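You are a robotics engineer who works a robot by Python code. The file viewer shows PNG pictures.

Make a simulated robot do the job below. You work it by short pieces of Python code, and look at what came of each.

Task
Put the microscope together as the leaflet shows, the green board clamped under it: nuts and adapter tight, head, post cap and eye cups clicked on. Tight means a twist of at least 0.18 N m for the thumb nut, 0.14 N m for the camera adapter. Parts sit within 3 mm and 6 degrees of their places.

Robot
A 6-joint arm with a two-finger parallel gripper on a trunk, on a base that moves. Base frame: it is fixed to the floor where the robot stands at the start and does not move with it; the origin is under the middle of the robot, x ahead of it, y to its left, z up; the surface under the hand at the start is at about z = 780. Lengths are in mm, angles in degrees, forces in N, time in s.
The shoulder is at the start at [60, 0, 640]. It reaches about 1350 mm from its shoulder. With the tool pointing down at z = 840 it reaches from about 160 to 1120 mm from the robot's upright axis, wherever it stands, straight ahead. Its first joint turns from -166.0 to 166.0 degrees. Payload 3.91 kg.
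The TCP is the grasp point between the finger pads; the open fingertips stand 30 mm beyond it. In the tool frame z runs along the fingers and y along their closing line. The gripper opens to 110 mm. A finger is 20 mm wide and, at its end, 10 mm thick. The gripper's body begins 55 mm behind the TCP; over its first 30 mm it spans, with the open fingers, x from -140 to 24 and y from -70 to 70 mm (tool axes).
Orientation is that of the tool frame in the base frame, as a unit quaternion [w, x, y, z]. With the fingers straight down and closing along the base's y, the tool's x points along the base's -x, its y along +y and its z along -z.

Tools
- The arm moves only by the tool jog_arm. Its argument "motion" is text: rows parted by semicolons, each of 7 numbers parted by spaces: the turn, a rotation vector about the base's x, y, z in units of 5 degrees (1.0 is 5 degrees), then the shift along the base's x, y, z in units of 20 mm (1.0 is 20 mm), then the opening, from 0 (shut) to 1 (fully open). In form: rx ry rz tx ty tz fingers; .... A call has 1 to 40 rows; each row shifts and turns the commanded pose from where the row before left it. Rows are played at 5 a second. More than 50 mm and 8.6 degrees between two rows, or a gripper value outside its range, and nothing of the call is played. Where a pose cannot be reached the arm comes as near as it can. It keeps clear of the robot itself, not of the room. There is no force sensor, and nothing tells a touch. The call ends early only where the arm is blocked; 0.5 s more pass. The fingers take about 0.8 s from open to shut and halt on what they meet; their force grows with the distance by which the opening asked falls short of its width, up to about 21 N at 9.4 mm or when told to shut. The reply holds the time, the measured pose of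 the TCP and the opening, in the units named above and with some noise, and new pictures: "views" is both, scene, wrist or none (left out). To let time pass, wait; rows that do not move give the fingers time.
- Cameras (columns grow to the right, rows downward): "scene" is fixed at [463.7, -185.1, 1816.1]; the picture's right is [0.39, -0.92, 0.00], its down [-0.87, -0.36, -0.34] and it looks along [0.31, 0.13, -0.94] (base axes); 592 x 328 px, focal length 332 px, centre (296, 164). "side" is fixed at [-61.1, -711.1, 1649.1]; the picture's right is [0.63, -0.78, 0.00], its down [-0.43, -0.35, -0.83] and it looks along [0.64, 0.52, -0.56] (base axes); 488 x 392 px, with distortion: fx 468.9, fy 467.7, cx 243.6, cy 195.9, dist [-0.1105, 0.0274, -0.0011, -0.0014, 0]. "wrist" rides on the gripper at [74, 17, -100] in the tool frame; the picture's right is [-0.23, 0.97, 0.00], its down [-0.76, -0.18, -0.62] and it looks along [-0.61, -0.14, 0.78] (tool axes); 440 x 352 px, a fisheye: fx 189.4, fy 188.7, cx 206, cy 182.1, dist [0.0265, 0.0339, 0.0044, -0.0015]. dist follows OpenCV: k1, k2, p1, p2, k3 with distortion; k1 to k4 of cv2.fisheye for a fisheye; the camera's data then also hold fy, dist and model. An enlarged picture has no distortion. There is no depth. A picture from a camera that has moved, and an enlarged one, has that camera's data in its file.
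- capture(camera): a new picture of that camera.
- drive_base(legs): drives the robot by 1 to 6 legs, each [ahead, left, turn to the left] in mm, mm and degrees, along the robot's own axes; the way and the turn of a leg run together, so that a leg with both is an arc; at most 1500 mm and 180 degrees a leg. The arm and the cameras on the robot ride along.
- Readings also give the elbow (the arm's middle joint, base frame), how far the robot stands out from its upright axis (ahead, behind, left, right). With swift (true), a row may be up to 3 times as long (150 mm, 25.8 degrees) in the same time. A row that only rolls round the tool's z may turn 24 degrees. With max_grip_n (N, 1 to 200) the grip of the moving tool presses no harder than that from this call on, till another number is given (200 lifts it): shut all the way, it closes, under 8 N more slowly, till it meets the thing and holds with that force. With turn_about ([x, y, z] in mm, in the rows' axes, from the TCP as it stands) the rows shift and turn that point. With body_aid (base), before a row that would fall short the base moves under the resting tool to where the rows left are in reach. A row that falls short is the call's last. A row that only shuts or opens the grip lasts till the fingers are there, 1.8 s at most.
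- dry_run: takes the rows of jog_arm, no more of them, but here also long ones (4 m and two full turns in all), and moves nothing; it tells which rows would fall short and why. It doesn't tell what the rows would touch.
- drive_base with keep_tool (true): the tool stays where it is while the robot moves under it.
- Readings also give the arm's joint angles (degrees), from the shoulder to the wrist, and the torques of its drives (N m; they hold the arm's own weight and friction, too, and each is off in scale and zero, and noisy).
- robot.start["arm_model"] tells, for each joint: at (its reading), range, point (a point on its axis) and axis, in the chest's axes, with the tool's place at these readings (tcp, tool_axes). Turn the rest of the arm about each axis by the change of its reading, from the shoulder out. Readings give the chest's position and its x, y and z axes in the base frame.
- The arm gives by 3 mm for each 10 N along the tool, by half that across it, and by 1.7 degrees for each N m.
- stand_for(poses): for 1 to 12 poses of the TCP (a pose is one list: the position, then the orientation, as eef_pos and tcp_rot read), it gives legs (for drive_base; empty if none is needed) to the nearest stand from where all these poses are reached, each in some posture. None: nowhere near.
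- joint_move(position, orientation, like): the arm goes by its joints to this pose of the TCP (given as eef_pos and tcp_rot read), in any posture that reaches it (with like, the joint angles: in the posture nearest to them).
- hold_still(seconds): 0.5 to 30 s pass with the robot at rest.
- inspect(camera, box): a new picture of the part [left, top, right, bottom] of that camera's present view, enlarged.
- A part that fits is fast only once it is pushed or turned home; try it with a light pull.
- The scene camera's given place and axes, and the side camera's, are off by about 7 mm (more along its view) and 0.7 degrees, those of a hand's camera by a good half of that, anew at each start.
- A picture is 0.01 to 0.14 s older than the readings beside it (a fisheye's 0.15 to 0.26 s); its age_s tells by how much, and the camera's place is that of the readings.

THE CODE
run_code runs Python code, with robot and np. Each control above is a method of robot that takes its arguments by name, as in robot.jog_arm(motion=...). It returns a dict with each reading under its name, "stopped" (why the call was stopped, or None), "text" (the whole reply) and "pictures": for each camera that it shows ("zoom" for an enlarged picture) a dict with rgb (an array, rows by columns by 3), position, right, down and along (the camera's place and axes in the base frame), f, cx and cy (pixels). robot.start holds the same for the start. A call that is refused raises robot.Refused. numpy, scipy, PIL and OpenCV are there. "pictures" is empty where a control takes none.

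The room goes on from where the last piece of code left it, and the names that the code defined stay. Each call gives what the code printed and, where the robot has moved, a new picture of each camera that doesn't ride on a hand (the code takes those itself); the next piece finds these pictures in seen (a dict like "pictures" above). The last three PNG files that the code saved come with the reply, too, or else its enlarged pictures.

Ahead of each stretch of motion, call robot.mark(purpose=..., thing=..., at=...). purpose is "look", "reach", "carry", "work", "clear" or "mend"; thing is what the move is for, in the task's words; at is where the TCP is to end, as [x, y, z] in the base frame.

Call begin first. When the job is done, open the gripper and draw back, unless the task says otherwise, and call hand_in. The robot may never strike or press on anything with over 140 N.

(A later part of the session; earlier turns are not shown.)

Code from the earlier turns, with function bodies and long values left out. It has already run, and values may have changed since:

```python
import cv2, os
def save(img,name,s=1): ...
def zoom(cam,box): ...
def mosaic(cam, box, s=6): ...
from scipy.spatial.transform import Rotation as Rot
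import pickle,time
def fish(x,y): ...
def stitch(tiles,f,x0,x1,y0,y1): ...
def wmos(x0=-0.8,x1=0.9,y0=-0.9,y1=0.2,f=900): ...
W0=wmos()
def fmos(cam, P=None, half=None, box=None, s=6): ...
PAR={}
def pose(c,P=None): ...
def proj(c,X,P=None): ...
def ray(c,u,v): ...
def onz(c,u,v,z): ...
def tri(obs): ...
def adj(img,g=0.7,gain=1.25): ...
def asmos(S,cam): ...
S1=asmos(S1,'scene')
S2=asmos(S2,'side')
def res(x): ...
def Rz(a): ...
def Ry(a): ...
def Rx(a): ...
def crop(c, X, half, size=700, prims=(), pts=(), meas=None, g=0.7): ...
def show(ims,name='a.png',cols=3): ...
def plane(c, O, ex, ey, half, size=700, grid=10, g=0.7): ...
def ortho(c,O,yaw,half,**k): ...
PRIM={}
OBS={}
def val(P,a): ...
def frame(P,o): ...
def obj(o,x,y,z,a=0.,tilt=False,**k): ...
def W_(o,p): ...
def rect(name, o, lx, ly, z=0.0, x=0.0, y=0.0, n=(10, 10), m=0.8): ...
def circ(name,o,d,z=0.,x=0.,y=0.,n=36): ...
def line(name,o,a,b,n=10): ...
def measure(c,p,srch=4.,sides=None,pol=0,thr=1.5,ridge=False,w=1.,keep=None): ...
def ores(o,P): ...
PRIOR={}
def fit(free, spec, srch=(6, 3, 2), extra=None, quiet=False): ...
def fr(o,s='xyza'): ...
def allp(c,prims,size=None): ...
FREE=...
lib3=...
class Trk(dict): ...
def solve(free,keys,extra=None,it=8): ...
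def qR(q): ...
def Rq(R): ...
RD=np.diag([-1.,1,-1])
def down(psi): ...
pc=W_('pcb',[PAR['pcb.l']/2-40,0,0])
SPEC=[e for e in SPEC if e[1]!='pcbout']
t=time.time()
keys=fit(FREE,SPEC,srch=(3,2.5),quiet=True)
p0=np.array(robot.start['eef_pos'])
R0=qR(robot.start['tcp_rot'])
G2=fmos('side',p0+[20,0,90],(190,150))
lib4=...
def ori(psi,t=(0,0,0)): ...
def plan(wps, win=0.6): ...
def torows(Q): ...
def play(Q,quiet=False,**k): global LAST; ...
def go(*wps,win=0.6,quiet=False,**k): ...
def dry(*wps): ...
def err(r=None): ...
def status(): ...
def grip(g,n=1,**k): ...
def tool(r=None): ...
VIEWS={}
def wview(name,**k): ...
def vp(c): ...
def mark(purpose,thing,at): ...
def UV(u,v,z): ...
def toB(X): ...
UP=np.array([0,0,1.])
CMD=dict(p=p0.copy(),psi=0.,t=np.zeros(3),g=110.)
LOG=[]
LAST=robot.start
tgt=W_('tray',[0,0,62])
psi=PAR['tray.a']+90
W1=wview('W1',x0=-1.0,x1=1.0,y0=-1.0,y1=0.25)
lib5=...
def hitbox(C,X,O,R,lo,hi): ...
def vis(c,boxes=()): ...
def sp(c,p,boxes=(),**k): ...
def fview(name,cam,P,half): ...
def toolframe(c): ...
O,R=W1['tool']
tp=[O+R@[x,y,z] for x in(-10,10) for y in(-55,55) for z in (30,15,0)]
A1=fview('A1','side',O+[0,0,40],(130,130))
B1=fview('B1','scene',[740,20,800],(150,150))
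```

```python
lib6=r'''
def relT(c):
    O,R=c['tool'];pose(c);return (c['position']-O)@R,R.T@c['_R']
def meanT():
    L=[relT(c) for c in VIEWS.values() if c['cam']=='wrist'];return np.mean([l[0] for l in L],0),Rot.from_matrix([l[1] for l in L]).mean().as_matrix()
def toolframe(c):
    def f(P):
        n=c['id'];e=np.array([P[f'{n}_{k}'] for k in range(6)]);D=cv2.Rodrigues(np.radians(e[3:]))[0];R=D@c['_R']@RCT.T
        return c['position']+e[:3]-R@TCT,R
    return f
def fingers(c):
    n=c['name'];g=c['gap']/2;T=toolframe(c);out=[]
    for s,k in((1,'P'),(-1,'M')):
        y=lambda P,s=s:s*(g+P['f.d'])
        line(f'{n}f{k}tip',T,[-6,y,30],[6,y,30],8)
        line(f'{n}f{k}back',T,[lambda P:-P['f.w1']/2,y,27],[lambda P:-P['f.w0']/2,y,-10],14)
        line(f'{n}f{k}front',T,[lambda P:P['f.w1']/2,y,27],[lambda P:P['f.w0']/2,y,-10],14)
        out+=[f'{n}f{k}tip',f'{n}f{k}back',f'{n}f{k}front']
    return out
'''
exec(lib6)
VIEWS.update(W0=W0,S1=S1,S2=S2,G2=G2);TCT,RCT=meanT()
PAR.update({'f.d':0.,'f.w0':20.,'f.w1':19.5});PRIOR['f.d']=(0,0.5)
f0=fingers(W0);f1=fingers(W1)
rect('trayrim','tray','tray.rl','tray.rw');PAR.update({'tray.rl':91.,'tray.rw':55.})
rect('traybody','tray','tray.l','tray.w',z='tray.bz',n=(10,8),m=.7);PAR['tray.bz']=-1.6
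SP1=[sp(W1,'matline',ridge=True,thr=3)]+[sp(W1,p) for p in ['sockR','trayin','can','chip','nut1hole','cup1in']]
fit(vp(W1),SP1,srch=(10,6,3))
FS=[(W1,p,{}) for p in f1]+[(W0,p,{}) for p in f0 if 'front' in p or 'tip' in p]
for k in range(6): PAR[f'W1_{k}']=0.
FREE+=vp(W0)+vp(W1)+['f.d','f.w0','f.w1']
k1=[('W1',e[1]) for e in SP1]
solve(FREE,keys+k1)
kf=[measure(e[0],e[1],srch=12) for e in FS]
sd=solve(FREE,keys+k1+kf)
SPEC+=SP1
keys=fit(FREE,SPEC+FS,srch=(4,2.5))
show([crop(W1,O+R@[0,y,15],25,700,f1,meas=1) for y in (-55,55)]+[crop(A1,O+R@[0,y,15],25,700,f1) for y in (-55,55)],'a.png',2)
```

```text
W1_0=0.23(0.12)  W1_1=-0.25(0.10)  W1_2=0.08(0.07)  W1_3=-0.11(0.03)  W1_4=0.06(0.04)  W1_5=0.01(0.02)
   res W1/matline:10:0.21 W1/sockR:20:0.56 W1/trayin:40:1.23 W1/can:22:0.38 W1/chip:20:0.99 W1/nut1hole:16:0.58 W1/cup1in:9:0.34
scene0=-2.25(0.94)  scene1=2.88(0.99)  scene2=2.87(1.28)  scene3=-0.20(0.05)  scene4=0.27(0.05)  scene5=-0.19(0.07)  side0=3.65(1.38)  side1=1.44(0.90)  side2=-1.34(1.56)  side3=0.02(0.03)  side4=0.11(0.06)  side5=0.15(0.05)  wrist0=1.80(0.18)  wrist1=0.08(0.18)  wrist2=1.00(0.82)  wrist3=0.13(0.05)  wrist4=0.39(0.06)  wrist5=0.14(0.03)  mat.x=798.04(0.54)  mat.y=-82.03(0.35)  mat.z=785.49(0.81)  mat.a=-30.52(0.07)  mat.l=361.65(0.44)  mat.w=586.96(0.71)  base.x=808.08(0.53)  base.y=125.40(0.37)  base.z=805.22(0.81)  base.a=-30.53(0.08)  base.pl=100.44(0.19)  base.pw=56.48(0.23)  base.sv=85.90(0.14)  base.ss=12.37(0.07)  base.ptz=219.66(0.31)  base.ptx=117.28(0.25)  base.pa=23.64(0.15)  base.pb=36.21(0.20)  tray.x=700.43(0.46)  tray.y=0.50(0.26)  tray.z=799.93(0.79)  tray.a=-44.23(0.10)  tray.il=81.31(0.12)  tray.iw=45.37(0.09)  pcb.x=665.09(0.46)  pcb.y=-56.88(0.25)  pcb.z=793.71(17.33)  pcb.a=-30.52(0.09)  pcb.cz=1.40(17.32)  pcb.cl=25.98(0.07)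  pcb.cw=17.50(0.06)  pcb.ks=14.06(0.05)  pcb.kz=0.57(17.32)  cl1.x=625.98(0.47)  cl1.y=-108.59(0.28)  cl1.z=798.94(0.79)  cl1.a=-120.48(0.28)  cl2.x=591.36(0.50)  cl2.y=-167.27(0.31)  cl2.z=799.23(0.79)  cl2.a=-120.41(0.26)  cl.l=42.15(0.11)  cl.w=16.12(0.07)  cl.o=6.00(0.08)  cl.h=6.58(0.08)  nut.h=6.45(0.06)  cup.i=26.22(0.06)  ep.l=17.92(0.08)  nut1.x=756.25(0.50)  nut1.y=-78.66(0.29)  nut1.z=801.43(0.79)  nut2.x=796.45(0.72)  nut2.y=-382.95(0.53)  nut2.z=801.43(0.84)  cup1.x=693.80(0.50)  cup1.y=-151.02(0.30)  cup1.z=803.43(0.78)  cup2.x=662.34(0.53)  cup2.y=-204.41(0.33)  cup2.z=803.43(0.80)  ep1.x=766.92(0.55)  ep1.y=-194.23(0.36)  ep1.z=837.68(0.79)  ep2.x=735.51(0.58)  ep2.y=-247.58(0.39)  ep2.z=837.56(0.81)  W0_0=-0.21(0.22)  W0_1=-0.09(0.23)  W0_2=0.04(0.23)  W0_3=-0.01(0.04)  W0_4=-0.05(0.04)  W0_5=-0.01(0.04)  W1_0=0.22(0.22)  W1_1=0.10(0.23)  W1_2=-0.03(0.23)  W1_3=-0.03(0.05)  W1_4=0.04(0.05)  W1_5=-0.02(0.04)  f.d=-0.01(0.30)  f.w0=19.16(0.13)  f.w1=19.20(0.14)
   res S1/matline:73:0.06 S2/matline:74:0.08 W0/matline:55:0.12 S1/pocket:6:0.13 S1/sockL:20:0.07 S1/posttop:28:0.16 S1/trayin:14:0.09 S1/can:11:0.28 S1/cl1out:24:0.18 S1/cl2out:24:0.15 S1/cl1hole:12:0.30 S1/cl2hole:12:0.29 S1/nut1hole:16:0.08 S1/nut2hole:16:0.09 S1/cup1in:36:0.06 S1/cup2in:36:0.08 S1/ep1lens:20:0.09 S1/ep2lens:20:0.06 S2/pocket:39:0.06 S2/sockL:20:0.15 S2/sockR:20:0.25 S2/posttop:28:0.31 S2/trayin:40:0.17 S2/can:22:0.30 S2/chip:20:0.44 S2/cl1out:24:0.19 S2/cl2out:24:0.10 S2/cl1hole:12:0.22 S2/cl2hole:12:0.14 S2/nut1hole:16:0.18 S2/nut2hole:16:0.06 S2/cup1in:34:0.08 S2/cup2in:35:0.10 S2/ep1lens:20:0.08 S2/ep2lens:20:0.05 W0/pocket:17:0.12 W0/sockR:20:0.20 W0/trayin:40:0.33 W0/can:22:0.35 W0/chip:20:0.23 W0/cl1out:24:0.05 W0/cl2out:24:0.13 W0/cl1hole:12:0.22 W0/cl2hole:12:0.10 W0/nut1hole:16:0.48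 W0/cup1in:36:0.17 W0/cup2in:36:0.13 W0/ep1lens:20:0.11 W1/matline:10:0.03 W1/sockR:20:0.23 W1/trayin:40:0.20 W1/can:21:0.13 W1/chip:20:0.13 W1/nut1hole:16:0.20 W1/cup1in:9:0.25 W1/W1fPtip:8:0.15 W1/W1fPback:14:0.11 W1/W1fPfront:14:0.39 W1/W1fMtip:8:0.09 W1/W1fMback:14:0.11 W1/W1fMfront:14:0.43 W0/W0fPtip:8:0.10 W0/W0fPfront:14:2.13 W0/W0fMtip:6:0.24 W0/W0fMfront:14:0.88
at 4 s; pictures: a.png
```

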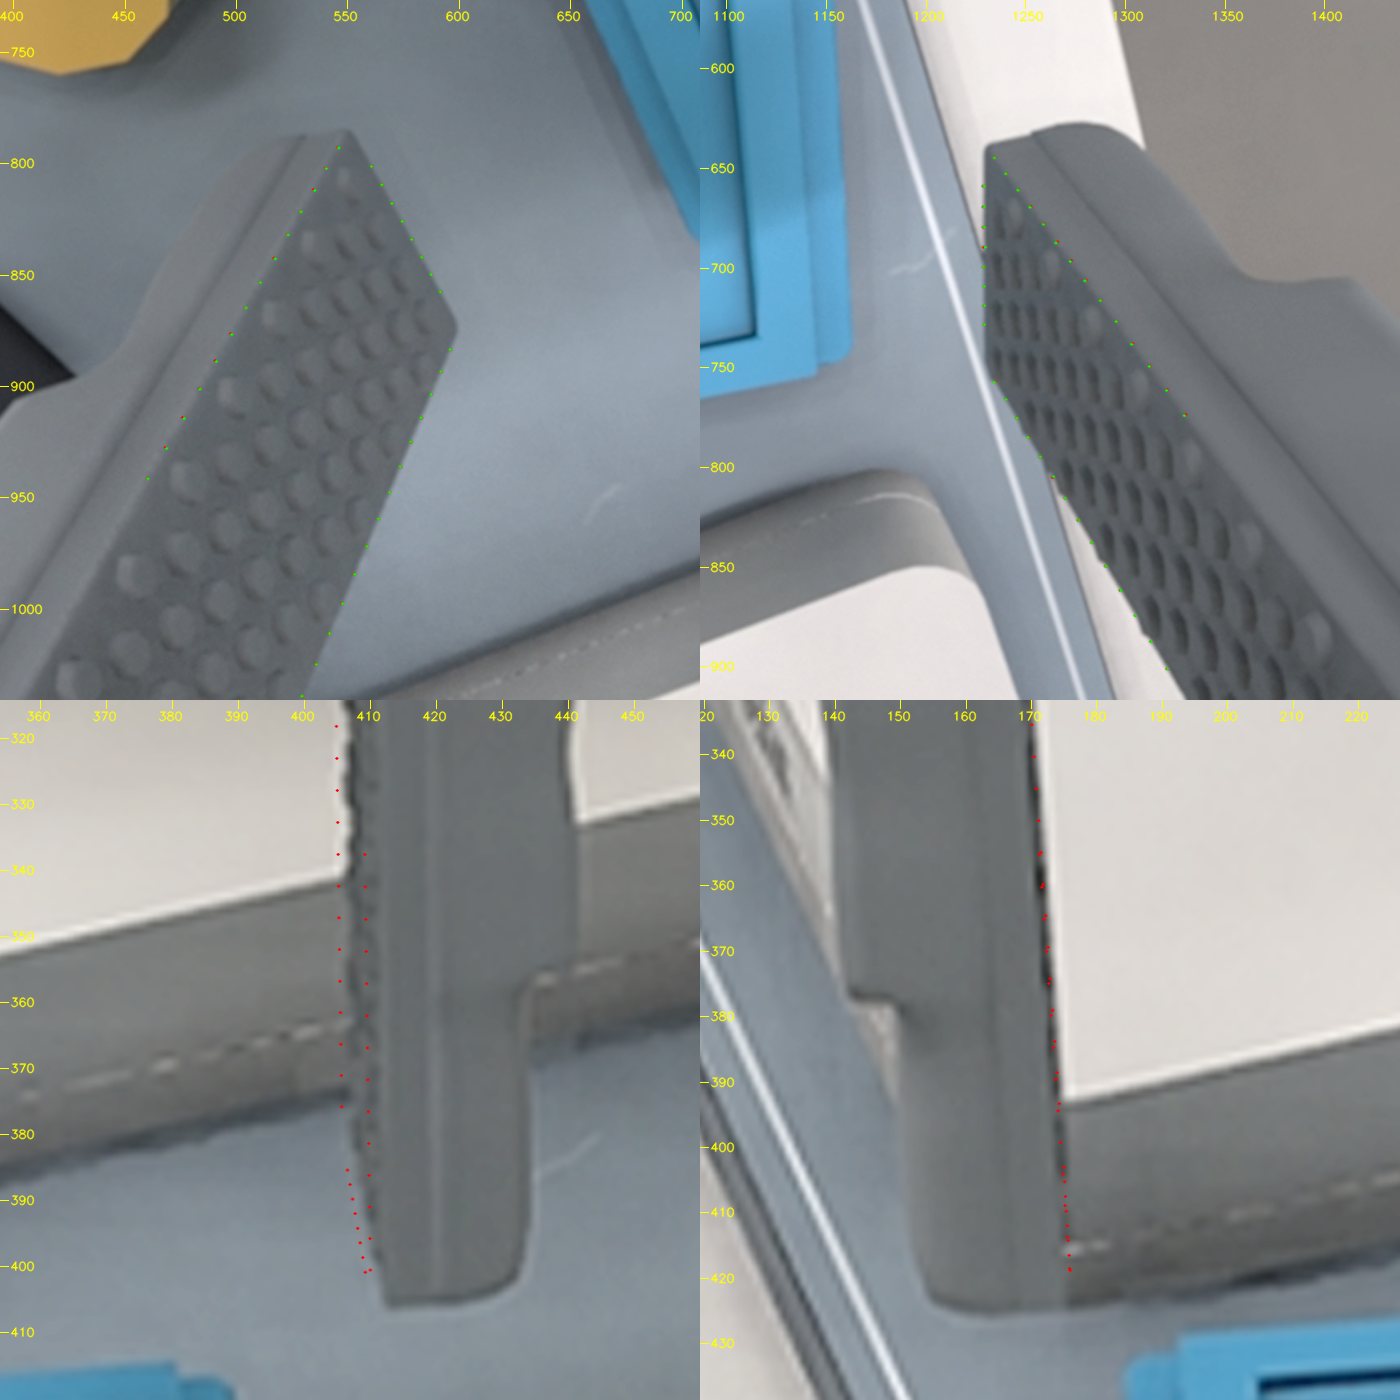

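```python
PAR.update({'pcb.z':793.4,'pcb.cz':1.7,'pcb.kz':0.9})
fit(['pcb.z','pcb.l','pcb.w'],[sp(W1,'pcbout',sides=[0,1]),sp(S2,'pcbout',sides=[0,1]),sp(B1,'pcbout',sides=[0,2]),sp(W1,'pcbout',sides=[0,1,2])],srch=(4,3))
rect('traybot','tray','tray.l','tray.w',z='tray.bot',m=.7);PAR['tray.bot']=-14.4
rect('trayfloor','tray','tray.il','tray.iw',z='tray.fz',m=.7);PAR['tray.fz']=-1.6
rect('pockfloor','base','base.pl','base.pw',z='base.fz',m=.5);PAR['base.fz']=-13
fit('tray.rl tray.rw',[sp(W1,'trayrim',thr=.6),sp(S2,'trayrim',thr=.6)],srch=(4,3))
fit('tray.l tray.w tray.bz tray.bot',[sp(W1,'traybody',sides=[0,2]),sp(S2,'traybody',sides=[0,2]),sp(W1,'traybot',sides=[3]),sp(S2,'traybot',sides=[3]),sp(W0,'traybot',sides=[2,3]),sp(B1,'traybot',sides=[3])],srch=(4,3))
fit('base.fz',[sp(S2,'pockfloor',sides=[1],thr=.5)],srch=(4,3))
fit('tray.fz',[sp(S2,'trayfloor',sides=[1],pol=-1),sp(W1,'trayfloor',sides=[1],pol=-1)],srch=(3,2))
show([crop(W1,W_('tray',[0,0,0]),65,900,['trayrim','traybody','traybot','trayfloor','pcbout']),crop(S2,W_('tray',[0,0,0]),65,900,['trayrim','traybody','traybot','trayfloor','pcbout']),crop(S2,UV(0,0,0),65,900,['pockfloor','pocket']),crop(S2,UV(0,-100,-10),65,900,['baseout'],pts=[UV(u,-100,785.5-PAR['base.z']) for u in (-50,0,50)])],cols=2)
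```

```text
pcb.z=793.13(0.09)  pcb.l=80.12(0.05)  pcb.w=44.24(0.05)
   res W1/pcbout:29:0.09 S2/pcbout:20:0.36 B1/pcbout:17:0.42 W1/pcbout:29:0.09
tray.rl=92.18(0.06)  tray.rw=55.84(0.08)
   res W1/trayrim:40:0.57 S2/trayrim:40:0.71
tray.l=100.00(0.12)  tray.w=56.18(0.13)  tray.bz=-0.90(0.23)  tray.bot=-14.85(0.17)
   res W1/traybody:16:0.18 S2/traybody:16:0.30 W1/traybot:10:0.06 S2/traybot:10:0.06 W0/traybot:20:0.11 B1/traybot:2:0.13
base.fz=-14.06(0.15)
   res S2/pockfloor:10:0.02
tray.fz=-1.35(0.08)
   res S2/trayfloor:10:0.19 W1/trayfloor:10:0.12
at 4 s; pictures: a.png
```

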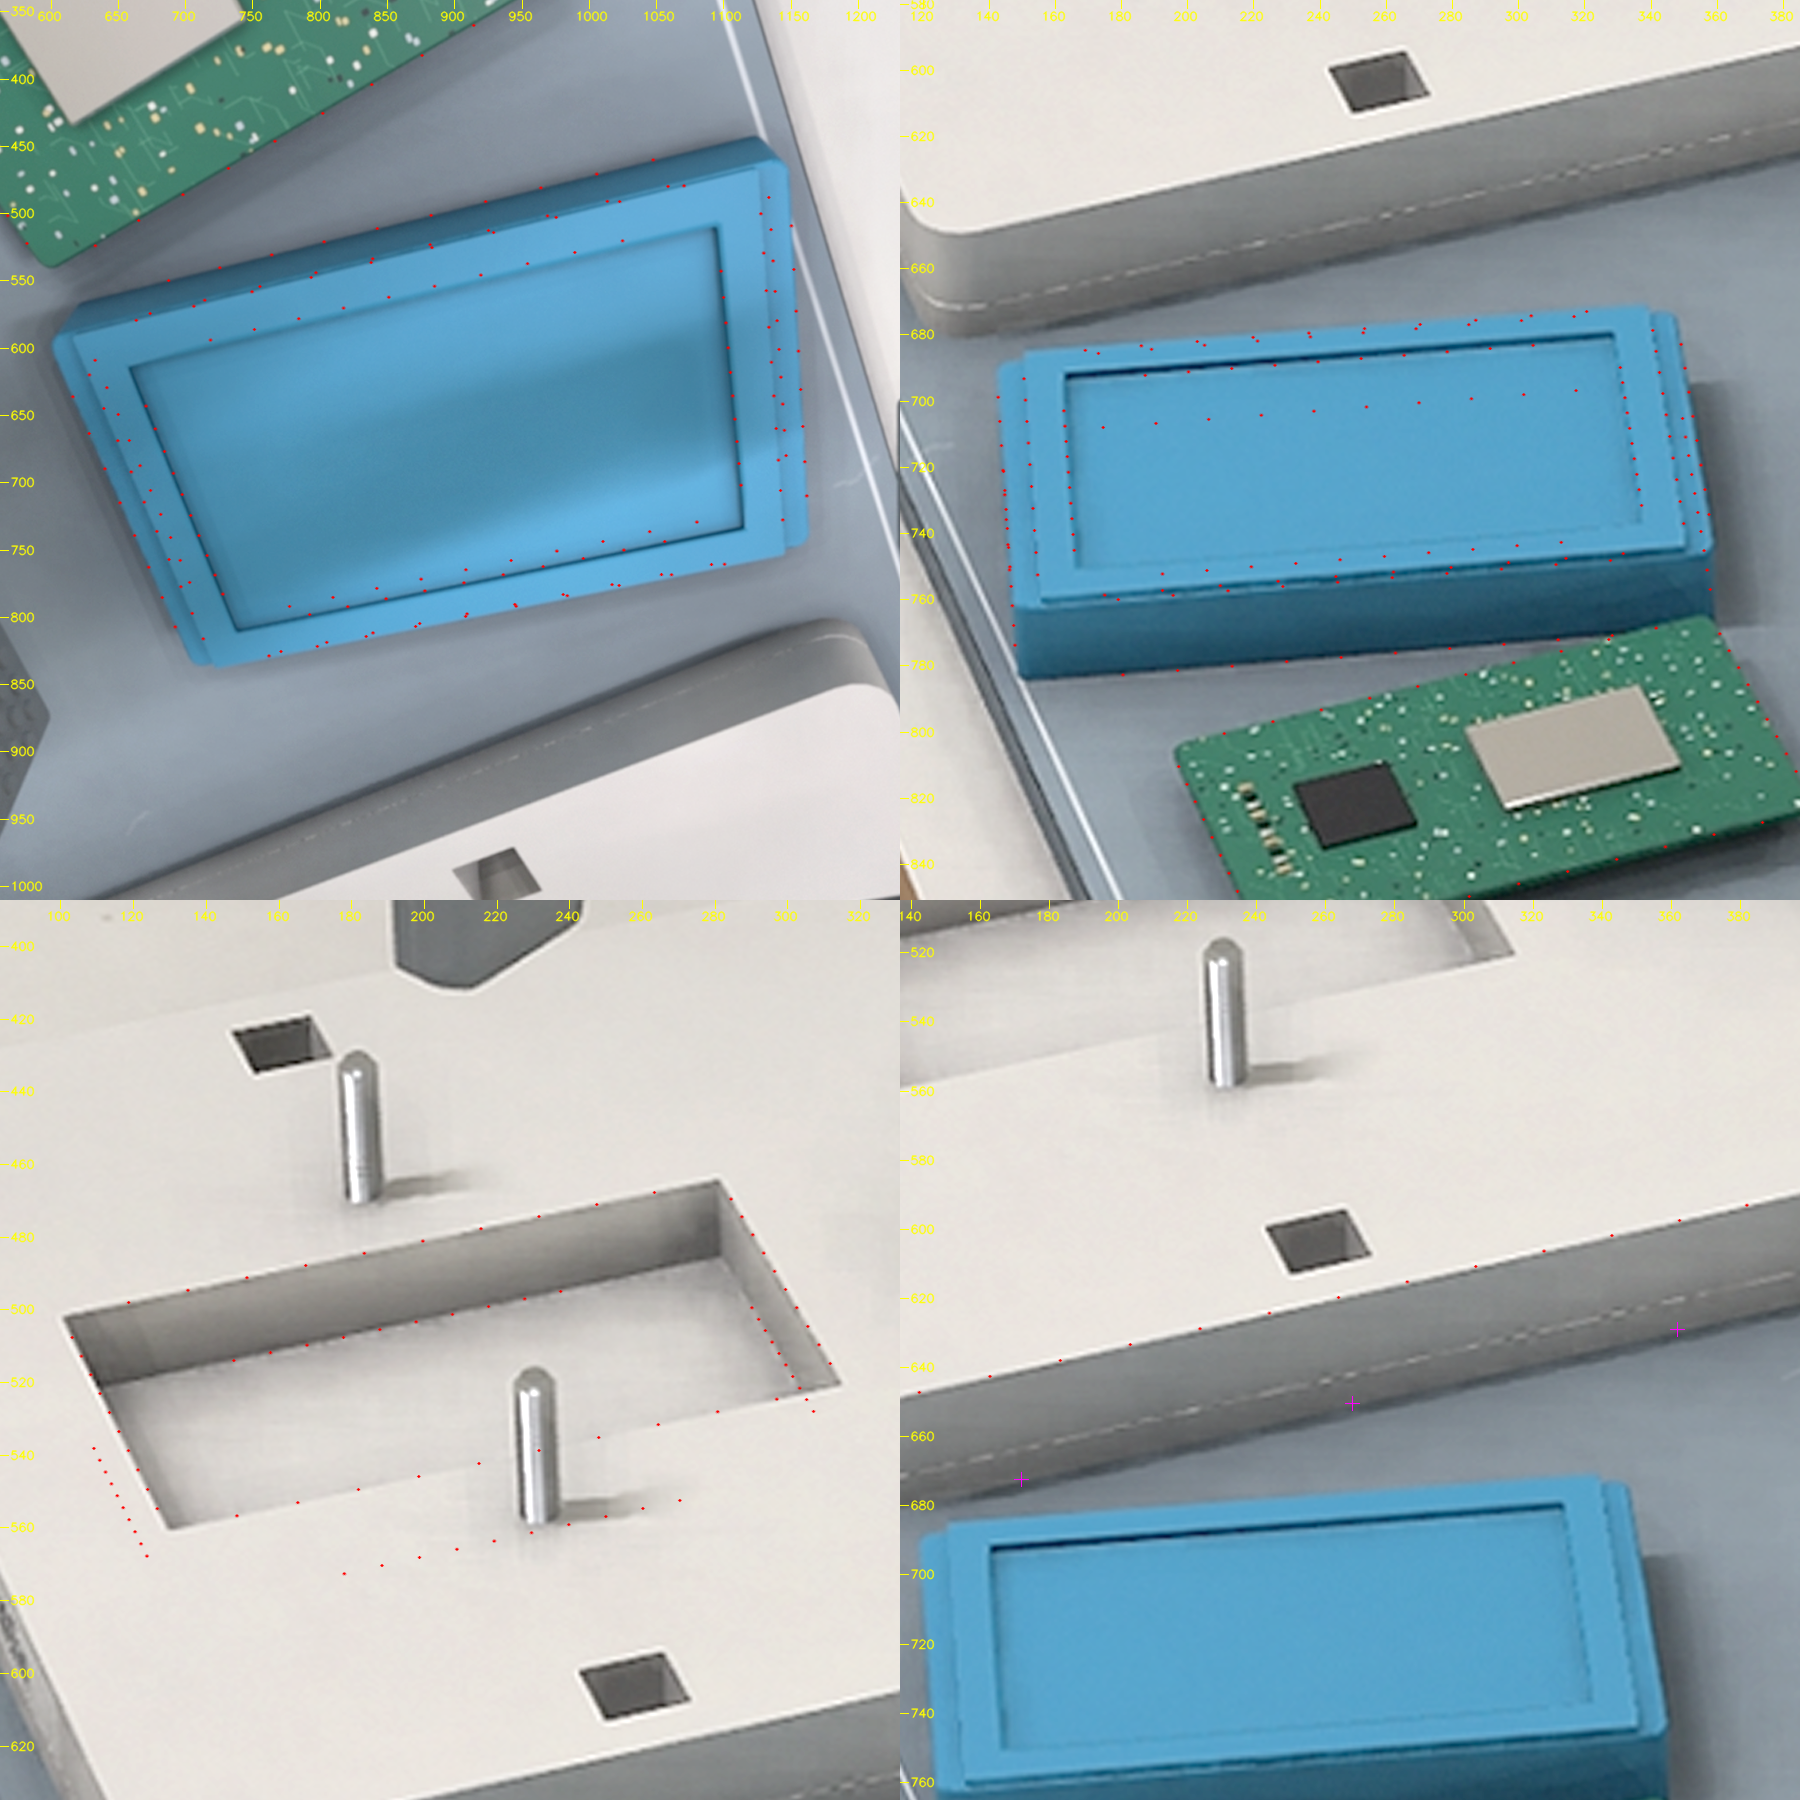

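```python
def ctool(c): return toolframe(c)(PAR)
def cerr(c):
    O,R=ctool(c);m=c['cmd'];return O-m['p'],Rot.from_matrix(R@ori(m['psi'],m['t']).T).as_rotvec(degrees=True)
print(cerr(W1))
OFF=np.array([0,-0.1,1.2])
tg=W_('tray',[0,0,0]);tg[2]=792.5+30
go(dict(p=tg-OFF,psi=PAR['tray.a']+90-0.1,v=70),quiet=True)
grip(0)
W2=wview('W2',x0=-1.0,x1=1.0,y0=-1.0,y1=0.25);print(cerr(W2),relT(W2)[0])
save(allp(W2,[p for p in PRIM if p[0]!='W']),'a.png')
```

```text
(array([ 0.25, -0.43,  0.98]), array([ 0.11, -0.06,  0.23]))
t=6.3 pos=[700.3, 1.5, 823.1] psi=45.7 err=[-0.13  0.9   1.8 ] rot=[ 0.04 -0.11  0.13] gap=99.4 tq=[-0.37, -32.89, -1.83, -16.42, 0.08, 0.08, -0.14] j=[0.0, 7.4, 0.0, 107.8, 0.1, 64.6, -45.7]
Traceback (most recent call last):
  File "code17", line 10, in <module>
    W2=wview('W2',x0=-1.0,x1=1.0,y0=-1.0,y1=0.25);print(cerr(W2),relT(W2)[0])
                                                        ~~~~^^^^
  File "code17", line 4, in cerr
    O,R=ctool(c);m=c['cmd'];return O-m['p'],Rot.from_matrix(R@ori(m['psi'],m['t']).T).as_rotvec(degrees=True)
        ~~~~~^^^
  File "code17", line 2, in ctool
    def ctool(c): return toolframe(c)(PAR)
                         ~~~~~~~~~~~~^^^^^
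KeyError: '_R'
at 6 s; pictures: scene, side, 122_zoom.png, 123_zoom.png, 124_zoom.png
```

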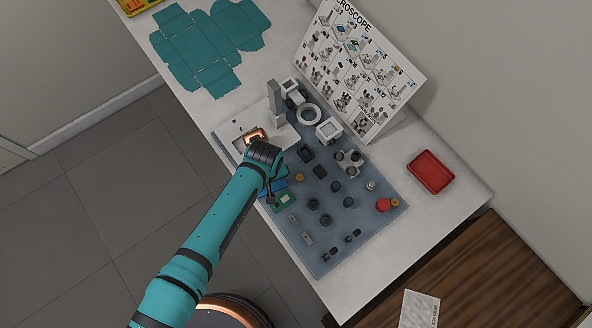

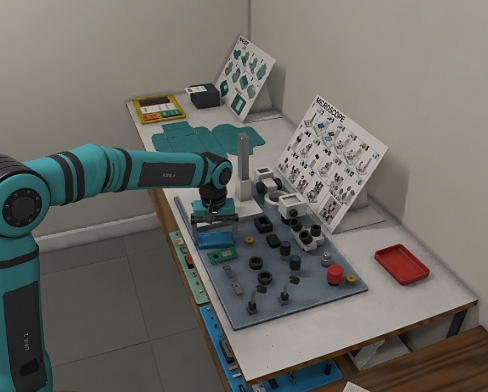

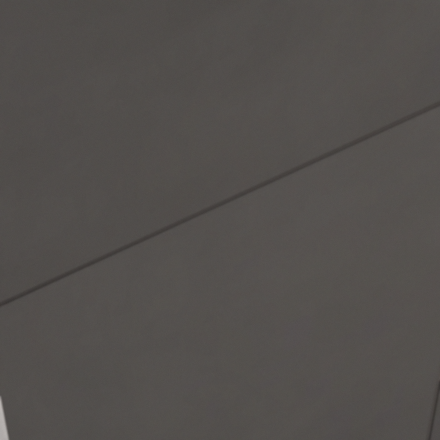

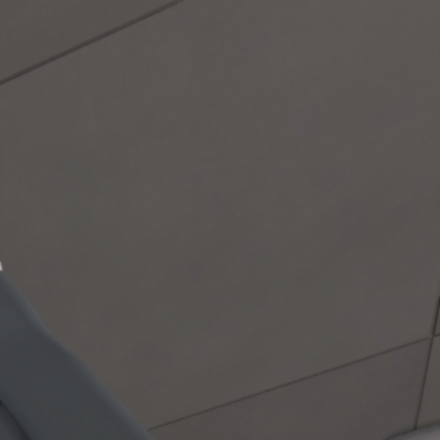

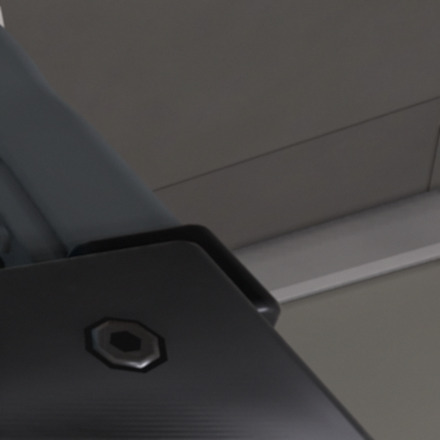

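```python
def ctool(c): pose(c);return toolframe(c)(PAR)
print(cerr(W2),relT(W2)[0],W2['psd'],W2['age_s'])
SP2=[sp(W2,'matline',ridge=True,thr=3)]+[sp(W2,p) for p in ['can','chip','nut1hole']]+[sp(W2,'pcbout',sides=[0,1,2])]
fit(vp(W2),SP2,srch=(10,6,3));print(cerr(W2))
save(allp(W2,[p for p in PRIM if p[0]!='W']),'a.png')
```

```text
(array([-0.73,  0.17,  1.2 ]), array([0.2 , 0.03, 0.2 ])) [ 74.27  16.37 -99.75] [0. 0. 0.] 0.181
W2_0=-0.12(0.09)  W2_1=-0.17(0.12)  W2_2=0.13(0.07)  W2_3=-0.02(0.05)  W2_4=-0.08(0.04)  W2_5=-0.06(0.02)
   res W2/matline:3:0.16 W2/can:22:0.37 W2/chip:20:0.14 W2/nut1hole:16:0.48 W2/pcbout:28:0.35
(array([-0.68, -0.11,  1.4 ]), array([ 0.18, -0.04,  0.14]))
at 6 s; pictures: a.png
```

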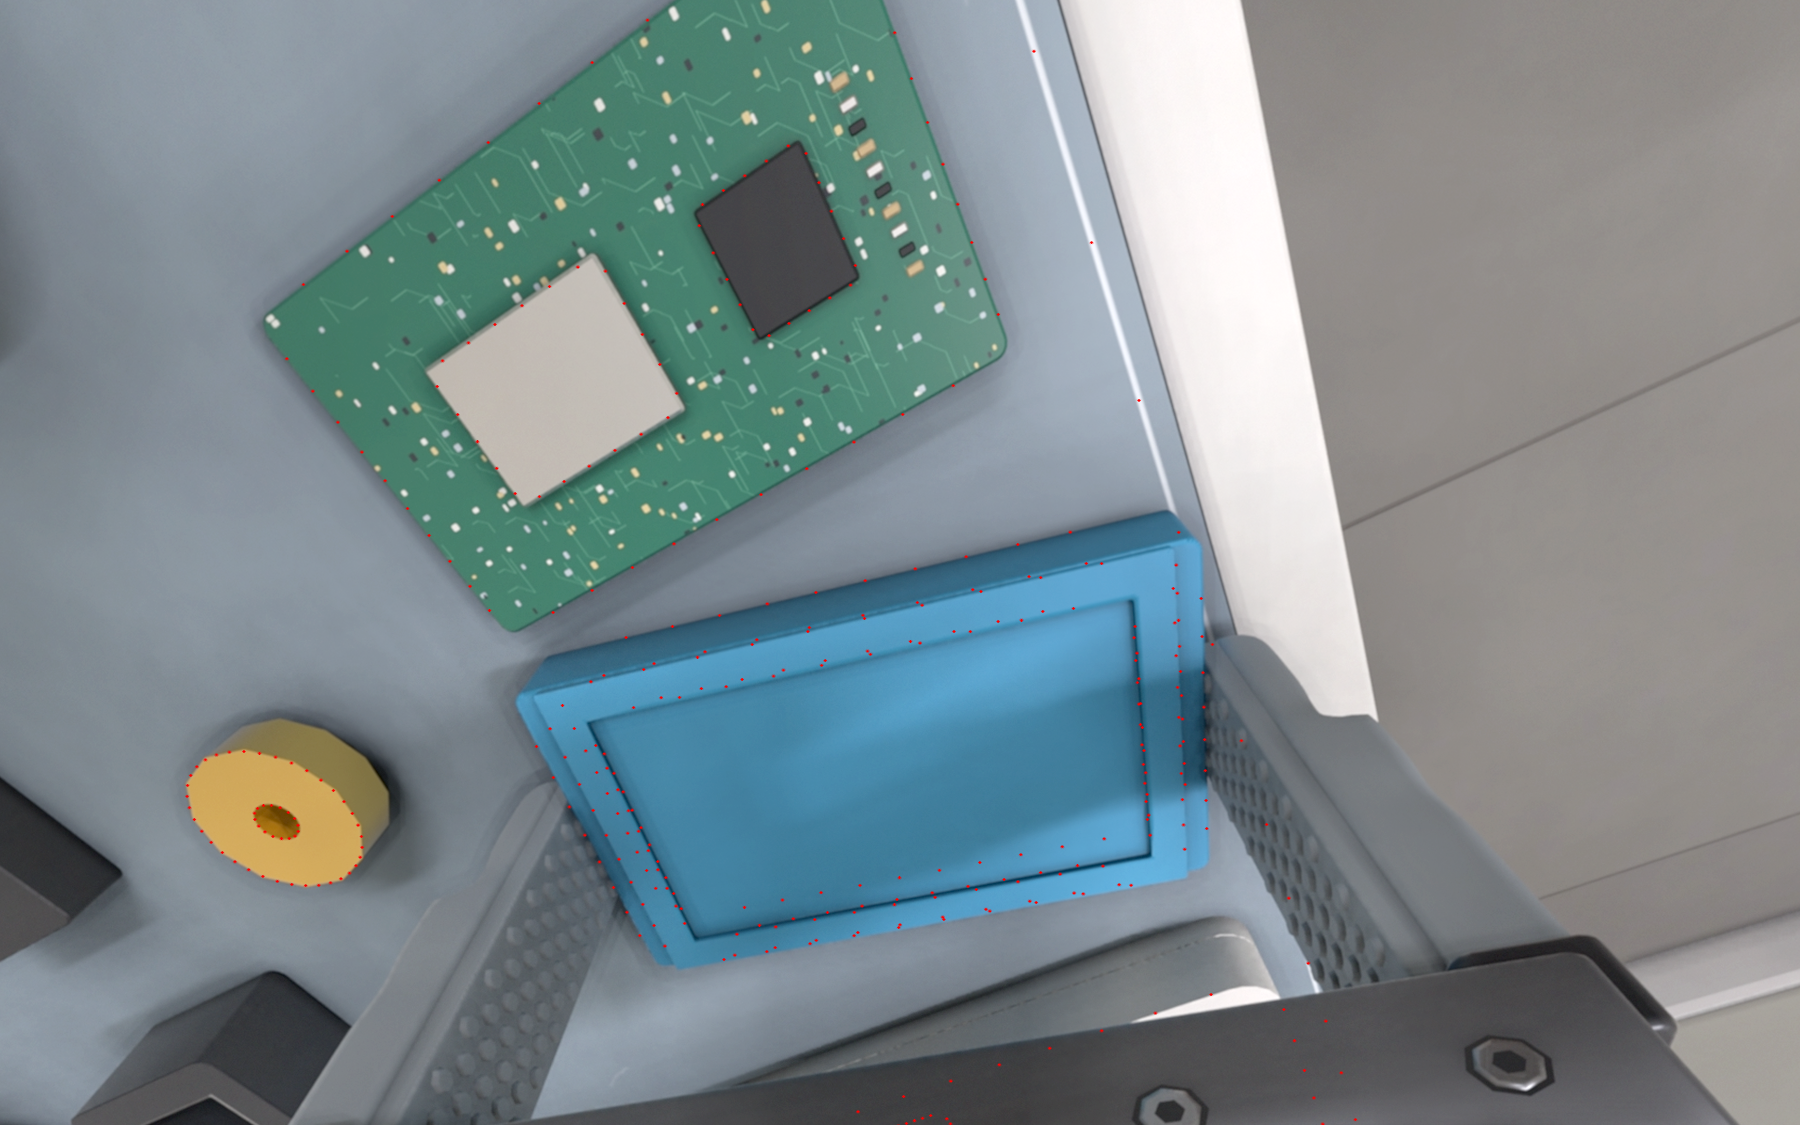

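```python
lib7=r'''
def heldframe(c,o):
    T=toolframe(c)
    def f(P):
        O,R=T(P);R=R@RD;o2,R2=frame(P,o+'H');return O+R@o2,R@R2
    return f
def held(c,o,*prims):
    F=heldframe(c,o);out=[]
    for p in prims:
        def f(P,p=p):
            X,T=PRIM[p](P);O,R=frame(P,o);O2,R2=F(P);M=R@R2.T;return O2+(X-O)@M,T@M
        f.side=PRIM[p].side;n=c['name']+':'+p;PRIM[n]=f;out.append(n)
    return out
def take(c,o):
    O,R=ctool(c);R=R@RD;o2,R2=frame(PAR,o);a,p,r=Rot.from_matrix(R.T@R2).as_euler('ZYX',degrees=True)
    obj(o+'H',*(R.T@(o2-O)),a,tilt=True);PAR[o+'H.p']=p;PAR[o+'H.r']=r
def hf(o): return fr(o+'H','xyzapr')
def toolfor(o,O,R):
    # tool pose that puts held o at O,R
    o2,R2=frame(PAR,o+'H');Rt=R@R2.T;return O-Rt@o2,Rt@RD
def split(R,psi0):
    z=-R[:,2];ax=np.cross(UP,z);s=np.linalg.norm(ax);t=ax/(s+1e-12)*np.degrees(np.arctan2(s,z[2]))
    M=Rot.from_rotvec(np.radians(-t)).as_matrix()@R@RD;psi=np.degrees(np.arctan2(M[1,0],M[0,0]));return psi0+(psi-psi0+180)%360-180,t
def wp(O,R,psi0=None,**k):
    # waypoint whose reached pose should be O,R
    psi,t=split(Rot.from_rotvec(np.radians(-ROFF)).as_matrix()@R,CMD['psi'] if psi0 is None else psi0);return dict(p=np.asarray(O)-OFF,psi=psi,t=t,**k)
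def relpose(c,o,O,R):
    o2,R2=heldframe(c,o)(PAR);return (o2-O)@R,Rot.from_matrix(R.T@R2).as_rotvec(degrees=True)
def setoff(c):
    global OFF,ROFF
    OFF,ROFF=cerr(c)
def hold(s=0.5):
    global LAST
    LAST=robot.hold_still(seconds=s)
'''
exec(lib7)
take(W2,'tray');h=held(W2,'tray','trayin','trayrim','traybot','traybody')
fit(fr('trayH','xya'),[(W2,h[0]),(W2,h[2],dict(sides=[3]))],srch=(4,3))
print([round(PAR[k],2) for k in hf('tray')])
OFF=np.array([-0.2,-0.2,1.2]);ROFF=np.array([0.13,-0.04,0.18])
RB=frame(PAR,'base')[1]
O,R=toolfor('tray',UV(0,0,14.7+5),RB)
mark('carry','blue tray',O-12*UP)
w=wp(O,R,v=90)
go(dict(p=CMD['p']+60*UP,v=130),dict(w,p=w['p']+35*UP,v=150),w)
W3=wview('W3',x0=-1.0,x1=1.0,y0=-1.0,y1=0.25);print(cerr(W3),relT(W3)[0])
h3=held(W3,'tray','trayin','trayrim','traybot','traybody')
A3=fview('A3','side',UV(0,0,10),(120,70))
save(allp(W3,['pocket','sockR','sockL','baseout','matline']+h3),'a.png')
show([crop(A3,UV(0,0,10),70,1000,['pocket','sockR','sockL']+h3)],'b.png')
```

```text
trayH.x=0.38(0.03)  trayH.y=-0.32(0.03)  trayH.a=-90.10(0.06)
   res W2/W2:trayin:37:0.24 W2/W2:traybot:10:0.09
[0.38, -0.32, -22.77, -90.1, np.float64(-0.09), np.float64(-0.16)]
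t=9.4 pos=[808.2, 126.4, 847.2] psi=59.4 err=[0.39 1.04 0.71] rot=[-0.07  0.22 -0.31] gap=99.4 tq=[-1.42, -43.77, -1.41, -18.37, 0.25, 0.05, 0.0] j=[-9.6, 17.4, 0.0, 91.6, 0.0, 70.9, -49.6]
(array([-1.6 ,  1.14,  1.7 ]), array([ 0.01,  0.14, -0.17])) [  74.43   18.54 -101.15]
at 9 s; pictures: scene, side, a.png, b.png
```

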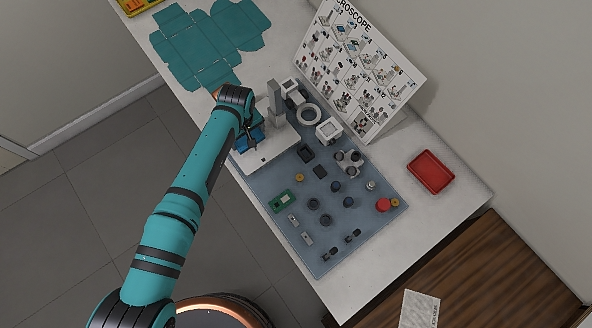

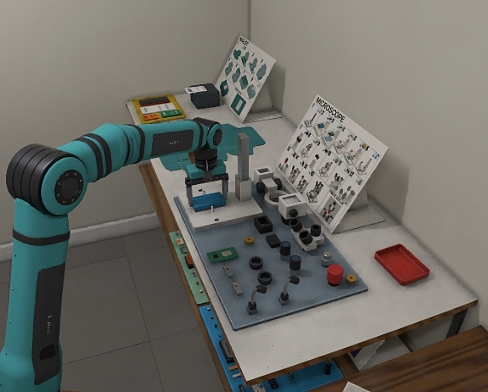

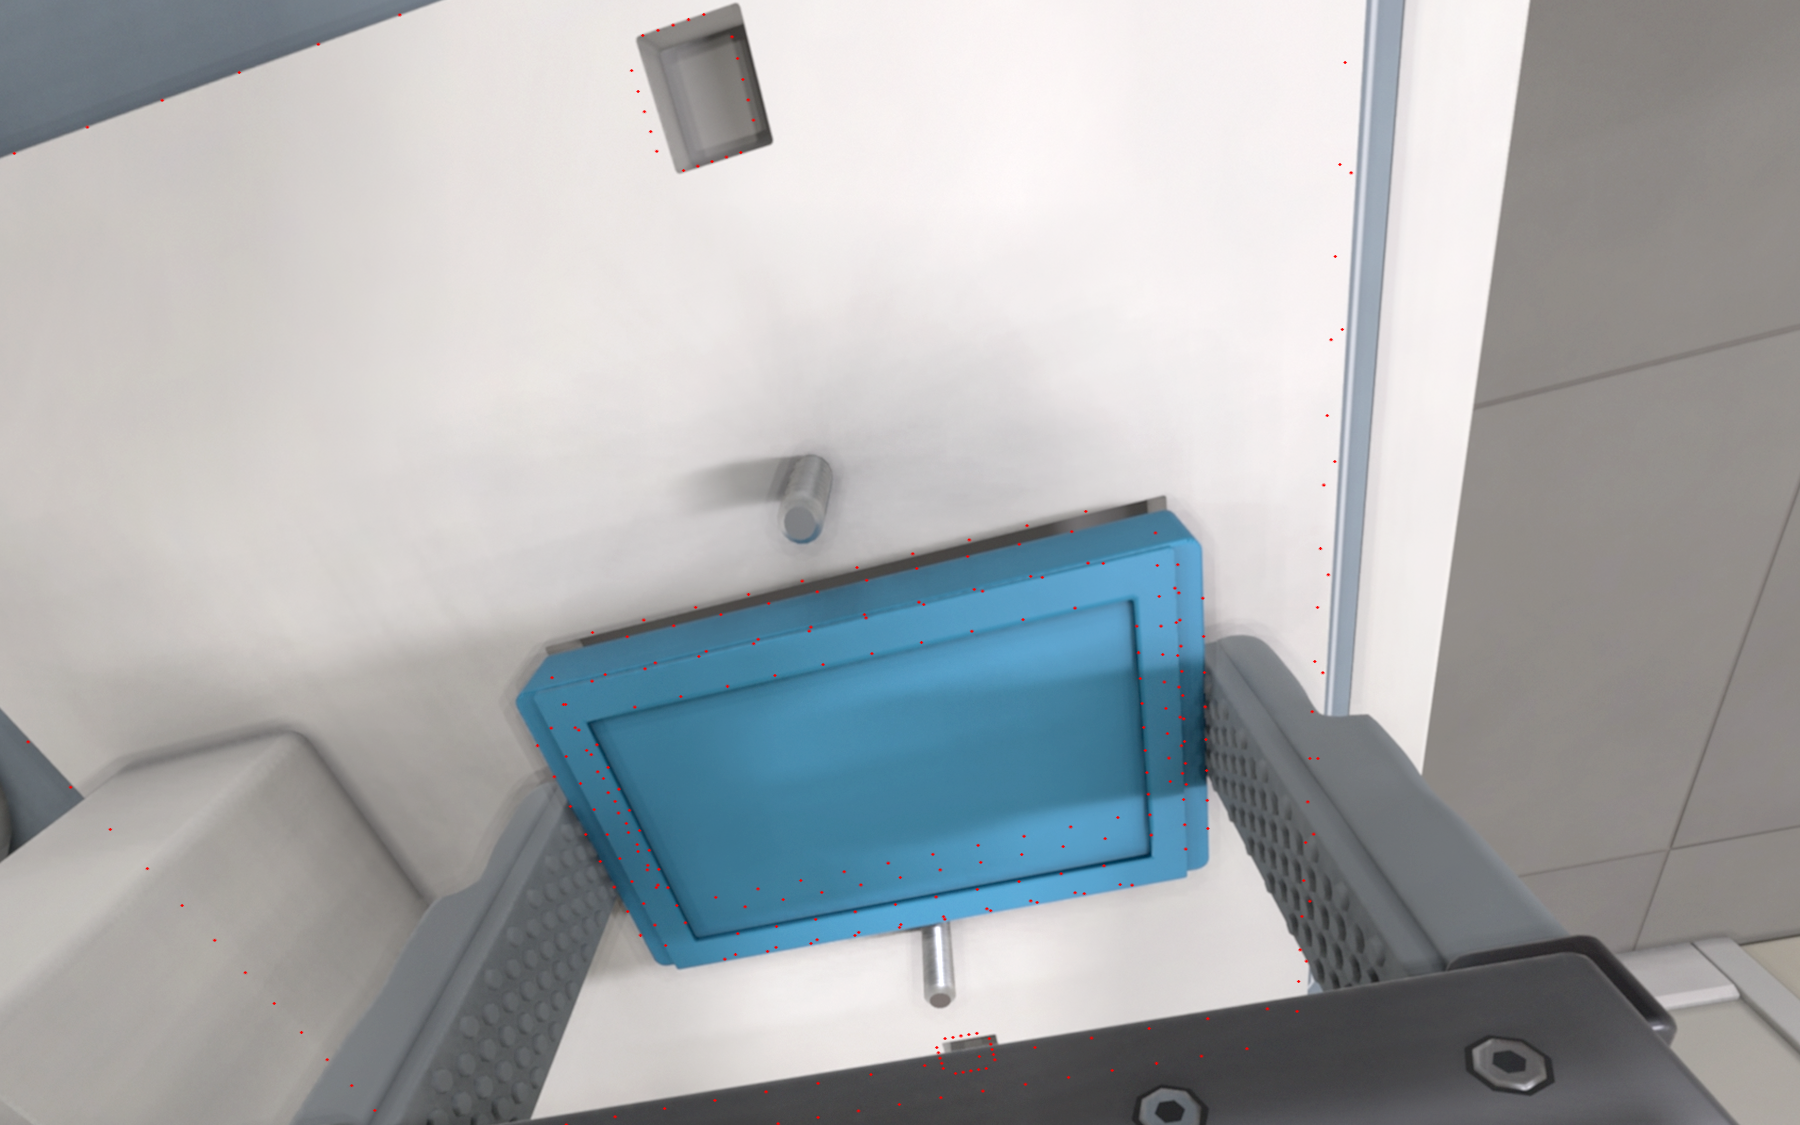

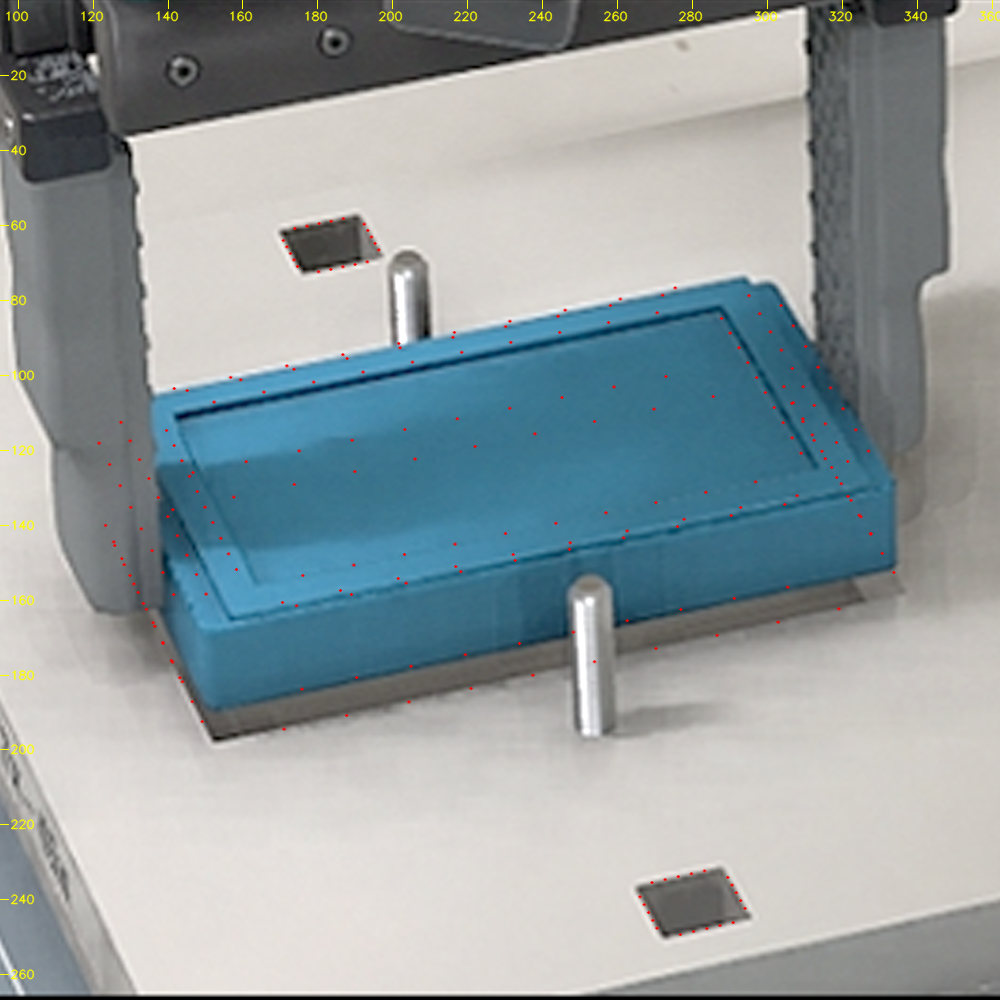

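```python
lib8=r'''
def fuse(c,usecmd=True,sd=(0.35,0.1)):
    if 'raw' not in c: pose(c);c['raw']=(c['position'].copy(),c['_R'].copy())
    Rc=c['raw'][1]@RCT.T;Ps=[c['raw'][0]-Rc@TCT,c['tool'][0]];Rs=[Rc,c['tool'][1]]
    if usecmd and 'cmd' in c: m=c['cmd'];Ps.append(m['p']+OFF0);Rs.append(ori(m['psi'],m['t']))
    R=Rot.from_matrix(Rs).mean().as_matrix();O=np.mean(Ps,0);c['position']=O+R@TCT;c['_R']=R@RCT
    for j in range(6): PAR[f"{c['id']}_{j}"]=0.;PRIOR[f"{c['id']}_{j}"]=(0.,sd[0] if j<3 else sd[1])
def wview(name,usecmd=True,x0=-1.0,x1=1.0,y0=-1.0,y1=0.25,f=900):
    c=wmos(x0,x1,y0,y1,f);c['name']=c['id']=name;c['tool']=tool();c['gap']=LAST['finger_gap'];c['cmd']=dict(CMD);VIEWS[name]=c;fuse(c,usecmd);return c
'''
exec(lib8)
L=[relT(c) for c in (W0,W1,W2,W3)];TCT=np.array([74,17,-100.]);RCT=Rot.from_matrix([l[1] for l in L]).mean().as_matrix();print(RCT.T)
OFF0=np.array([-0.2,0.3,1.3])
for c in (W0,W1,W2,W3): fuse(c)
PAR.update({'base.tv':43,'base.tz':25,'base.td':3.2})
circ('studR','base','base.td',z='base.tz',y=lambda P:-P['base.tv'],n=12);circ('studL','base','base.td',z='base.tz',y='base.tv',n=12)
for c in (S1,S2,W0): print(toB(tri([(W3,800,523),(S2,230,518)])[0]),toB(tri([(W3,940,999),(S2,181,430)])[0]));break
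TB=[('tray',[-51,-29,-15],[51,29,1])]
SP3=[sp(W3,'sockR'),sp(W3,'pocket',sides=[3]),sp(W3,'baseout',sides=[2,3]),sp(W3,'matline',ridge=True,thr=3),sp(W3,'sockL',sides=[3])]
fit(vp(W3),SP3,srch=(14,6,3))
print(toB(tri([(W3,800,523),(S2,230,518)])[0]),toB(tri([(W3,940,999),(S2,181,430)])[0]))
show([crop(W3,UV(0,-43,20),12,600,['studR']),crop(W3,UV(0,43,20),15,600,['studL']),crop(W3,UV(0,-86,0),15,600,['sockR']),crop(W3,UV(50,-28,0),12,600,['pocket']+h3,pts=[UV(50.2,-28.2,0)]),crop(W3,UV(-50,-28,0),12,600,['pocket']+h3,pts=[UV(-50.2,-28.2,0)])])
```

```text
[[-0.23  0.97  0.  ]
 [-0.76 -0.18 -0.62]
 [-0.61 -0.14  0.78]]
[ -0.4  -42.91  23.9 ] [-1.05 40.48 26.4 ]
W3_0=0.55(0.17)  W3_1=-0.37(0.19)  W3_2=-0.15(0.06)  W3_3=0.00(0.07)  W3_4=0.00(0.07)  W3_5=-0.02(0.03)
   res W3/sockR:20:0.33 W3/pocket:10:0.12 W3/baseout:15:0.05 W3/matline:5:1.76
[ -0.08 -42.94  23.91] [-0.57 41.05 25.84]
at 9 s; pictures: a.png
```

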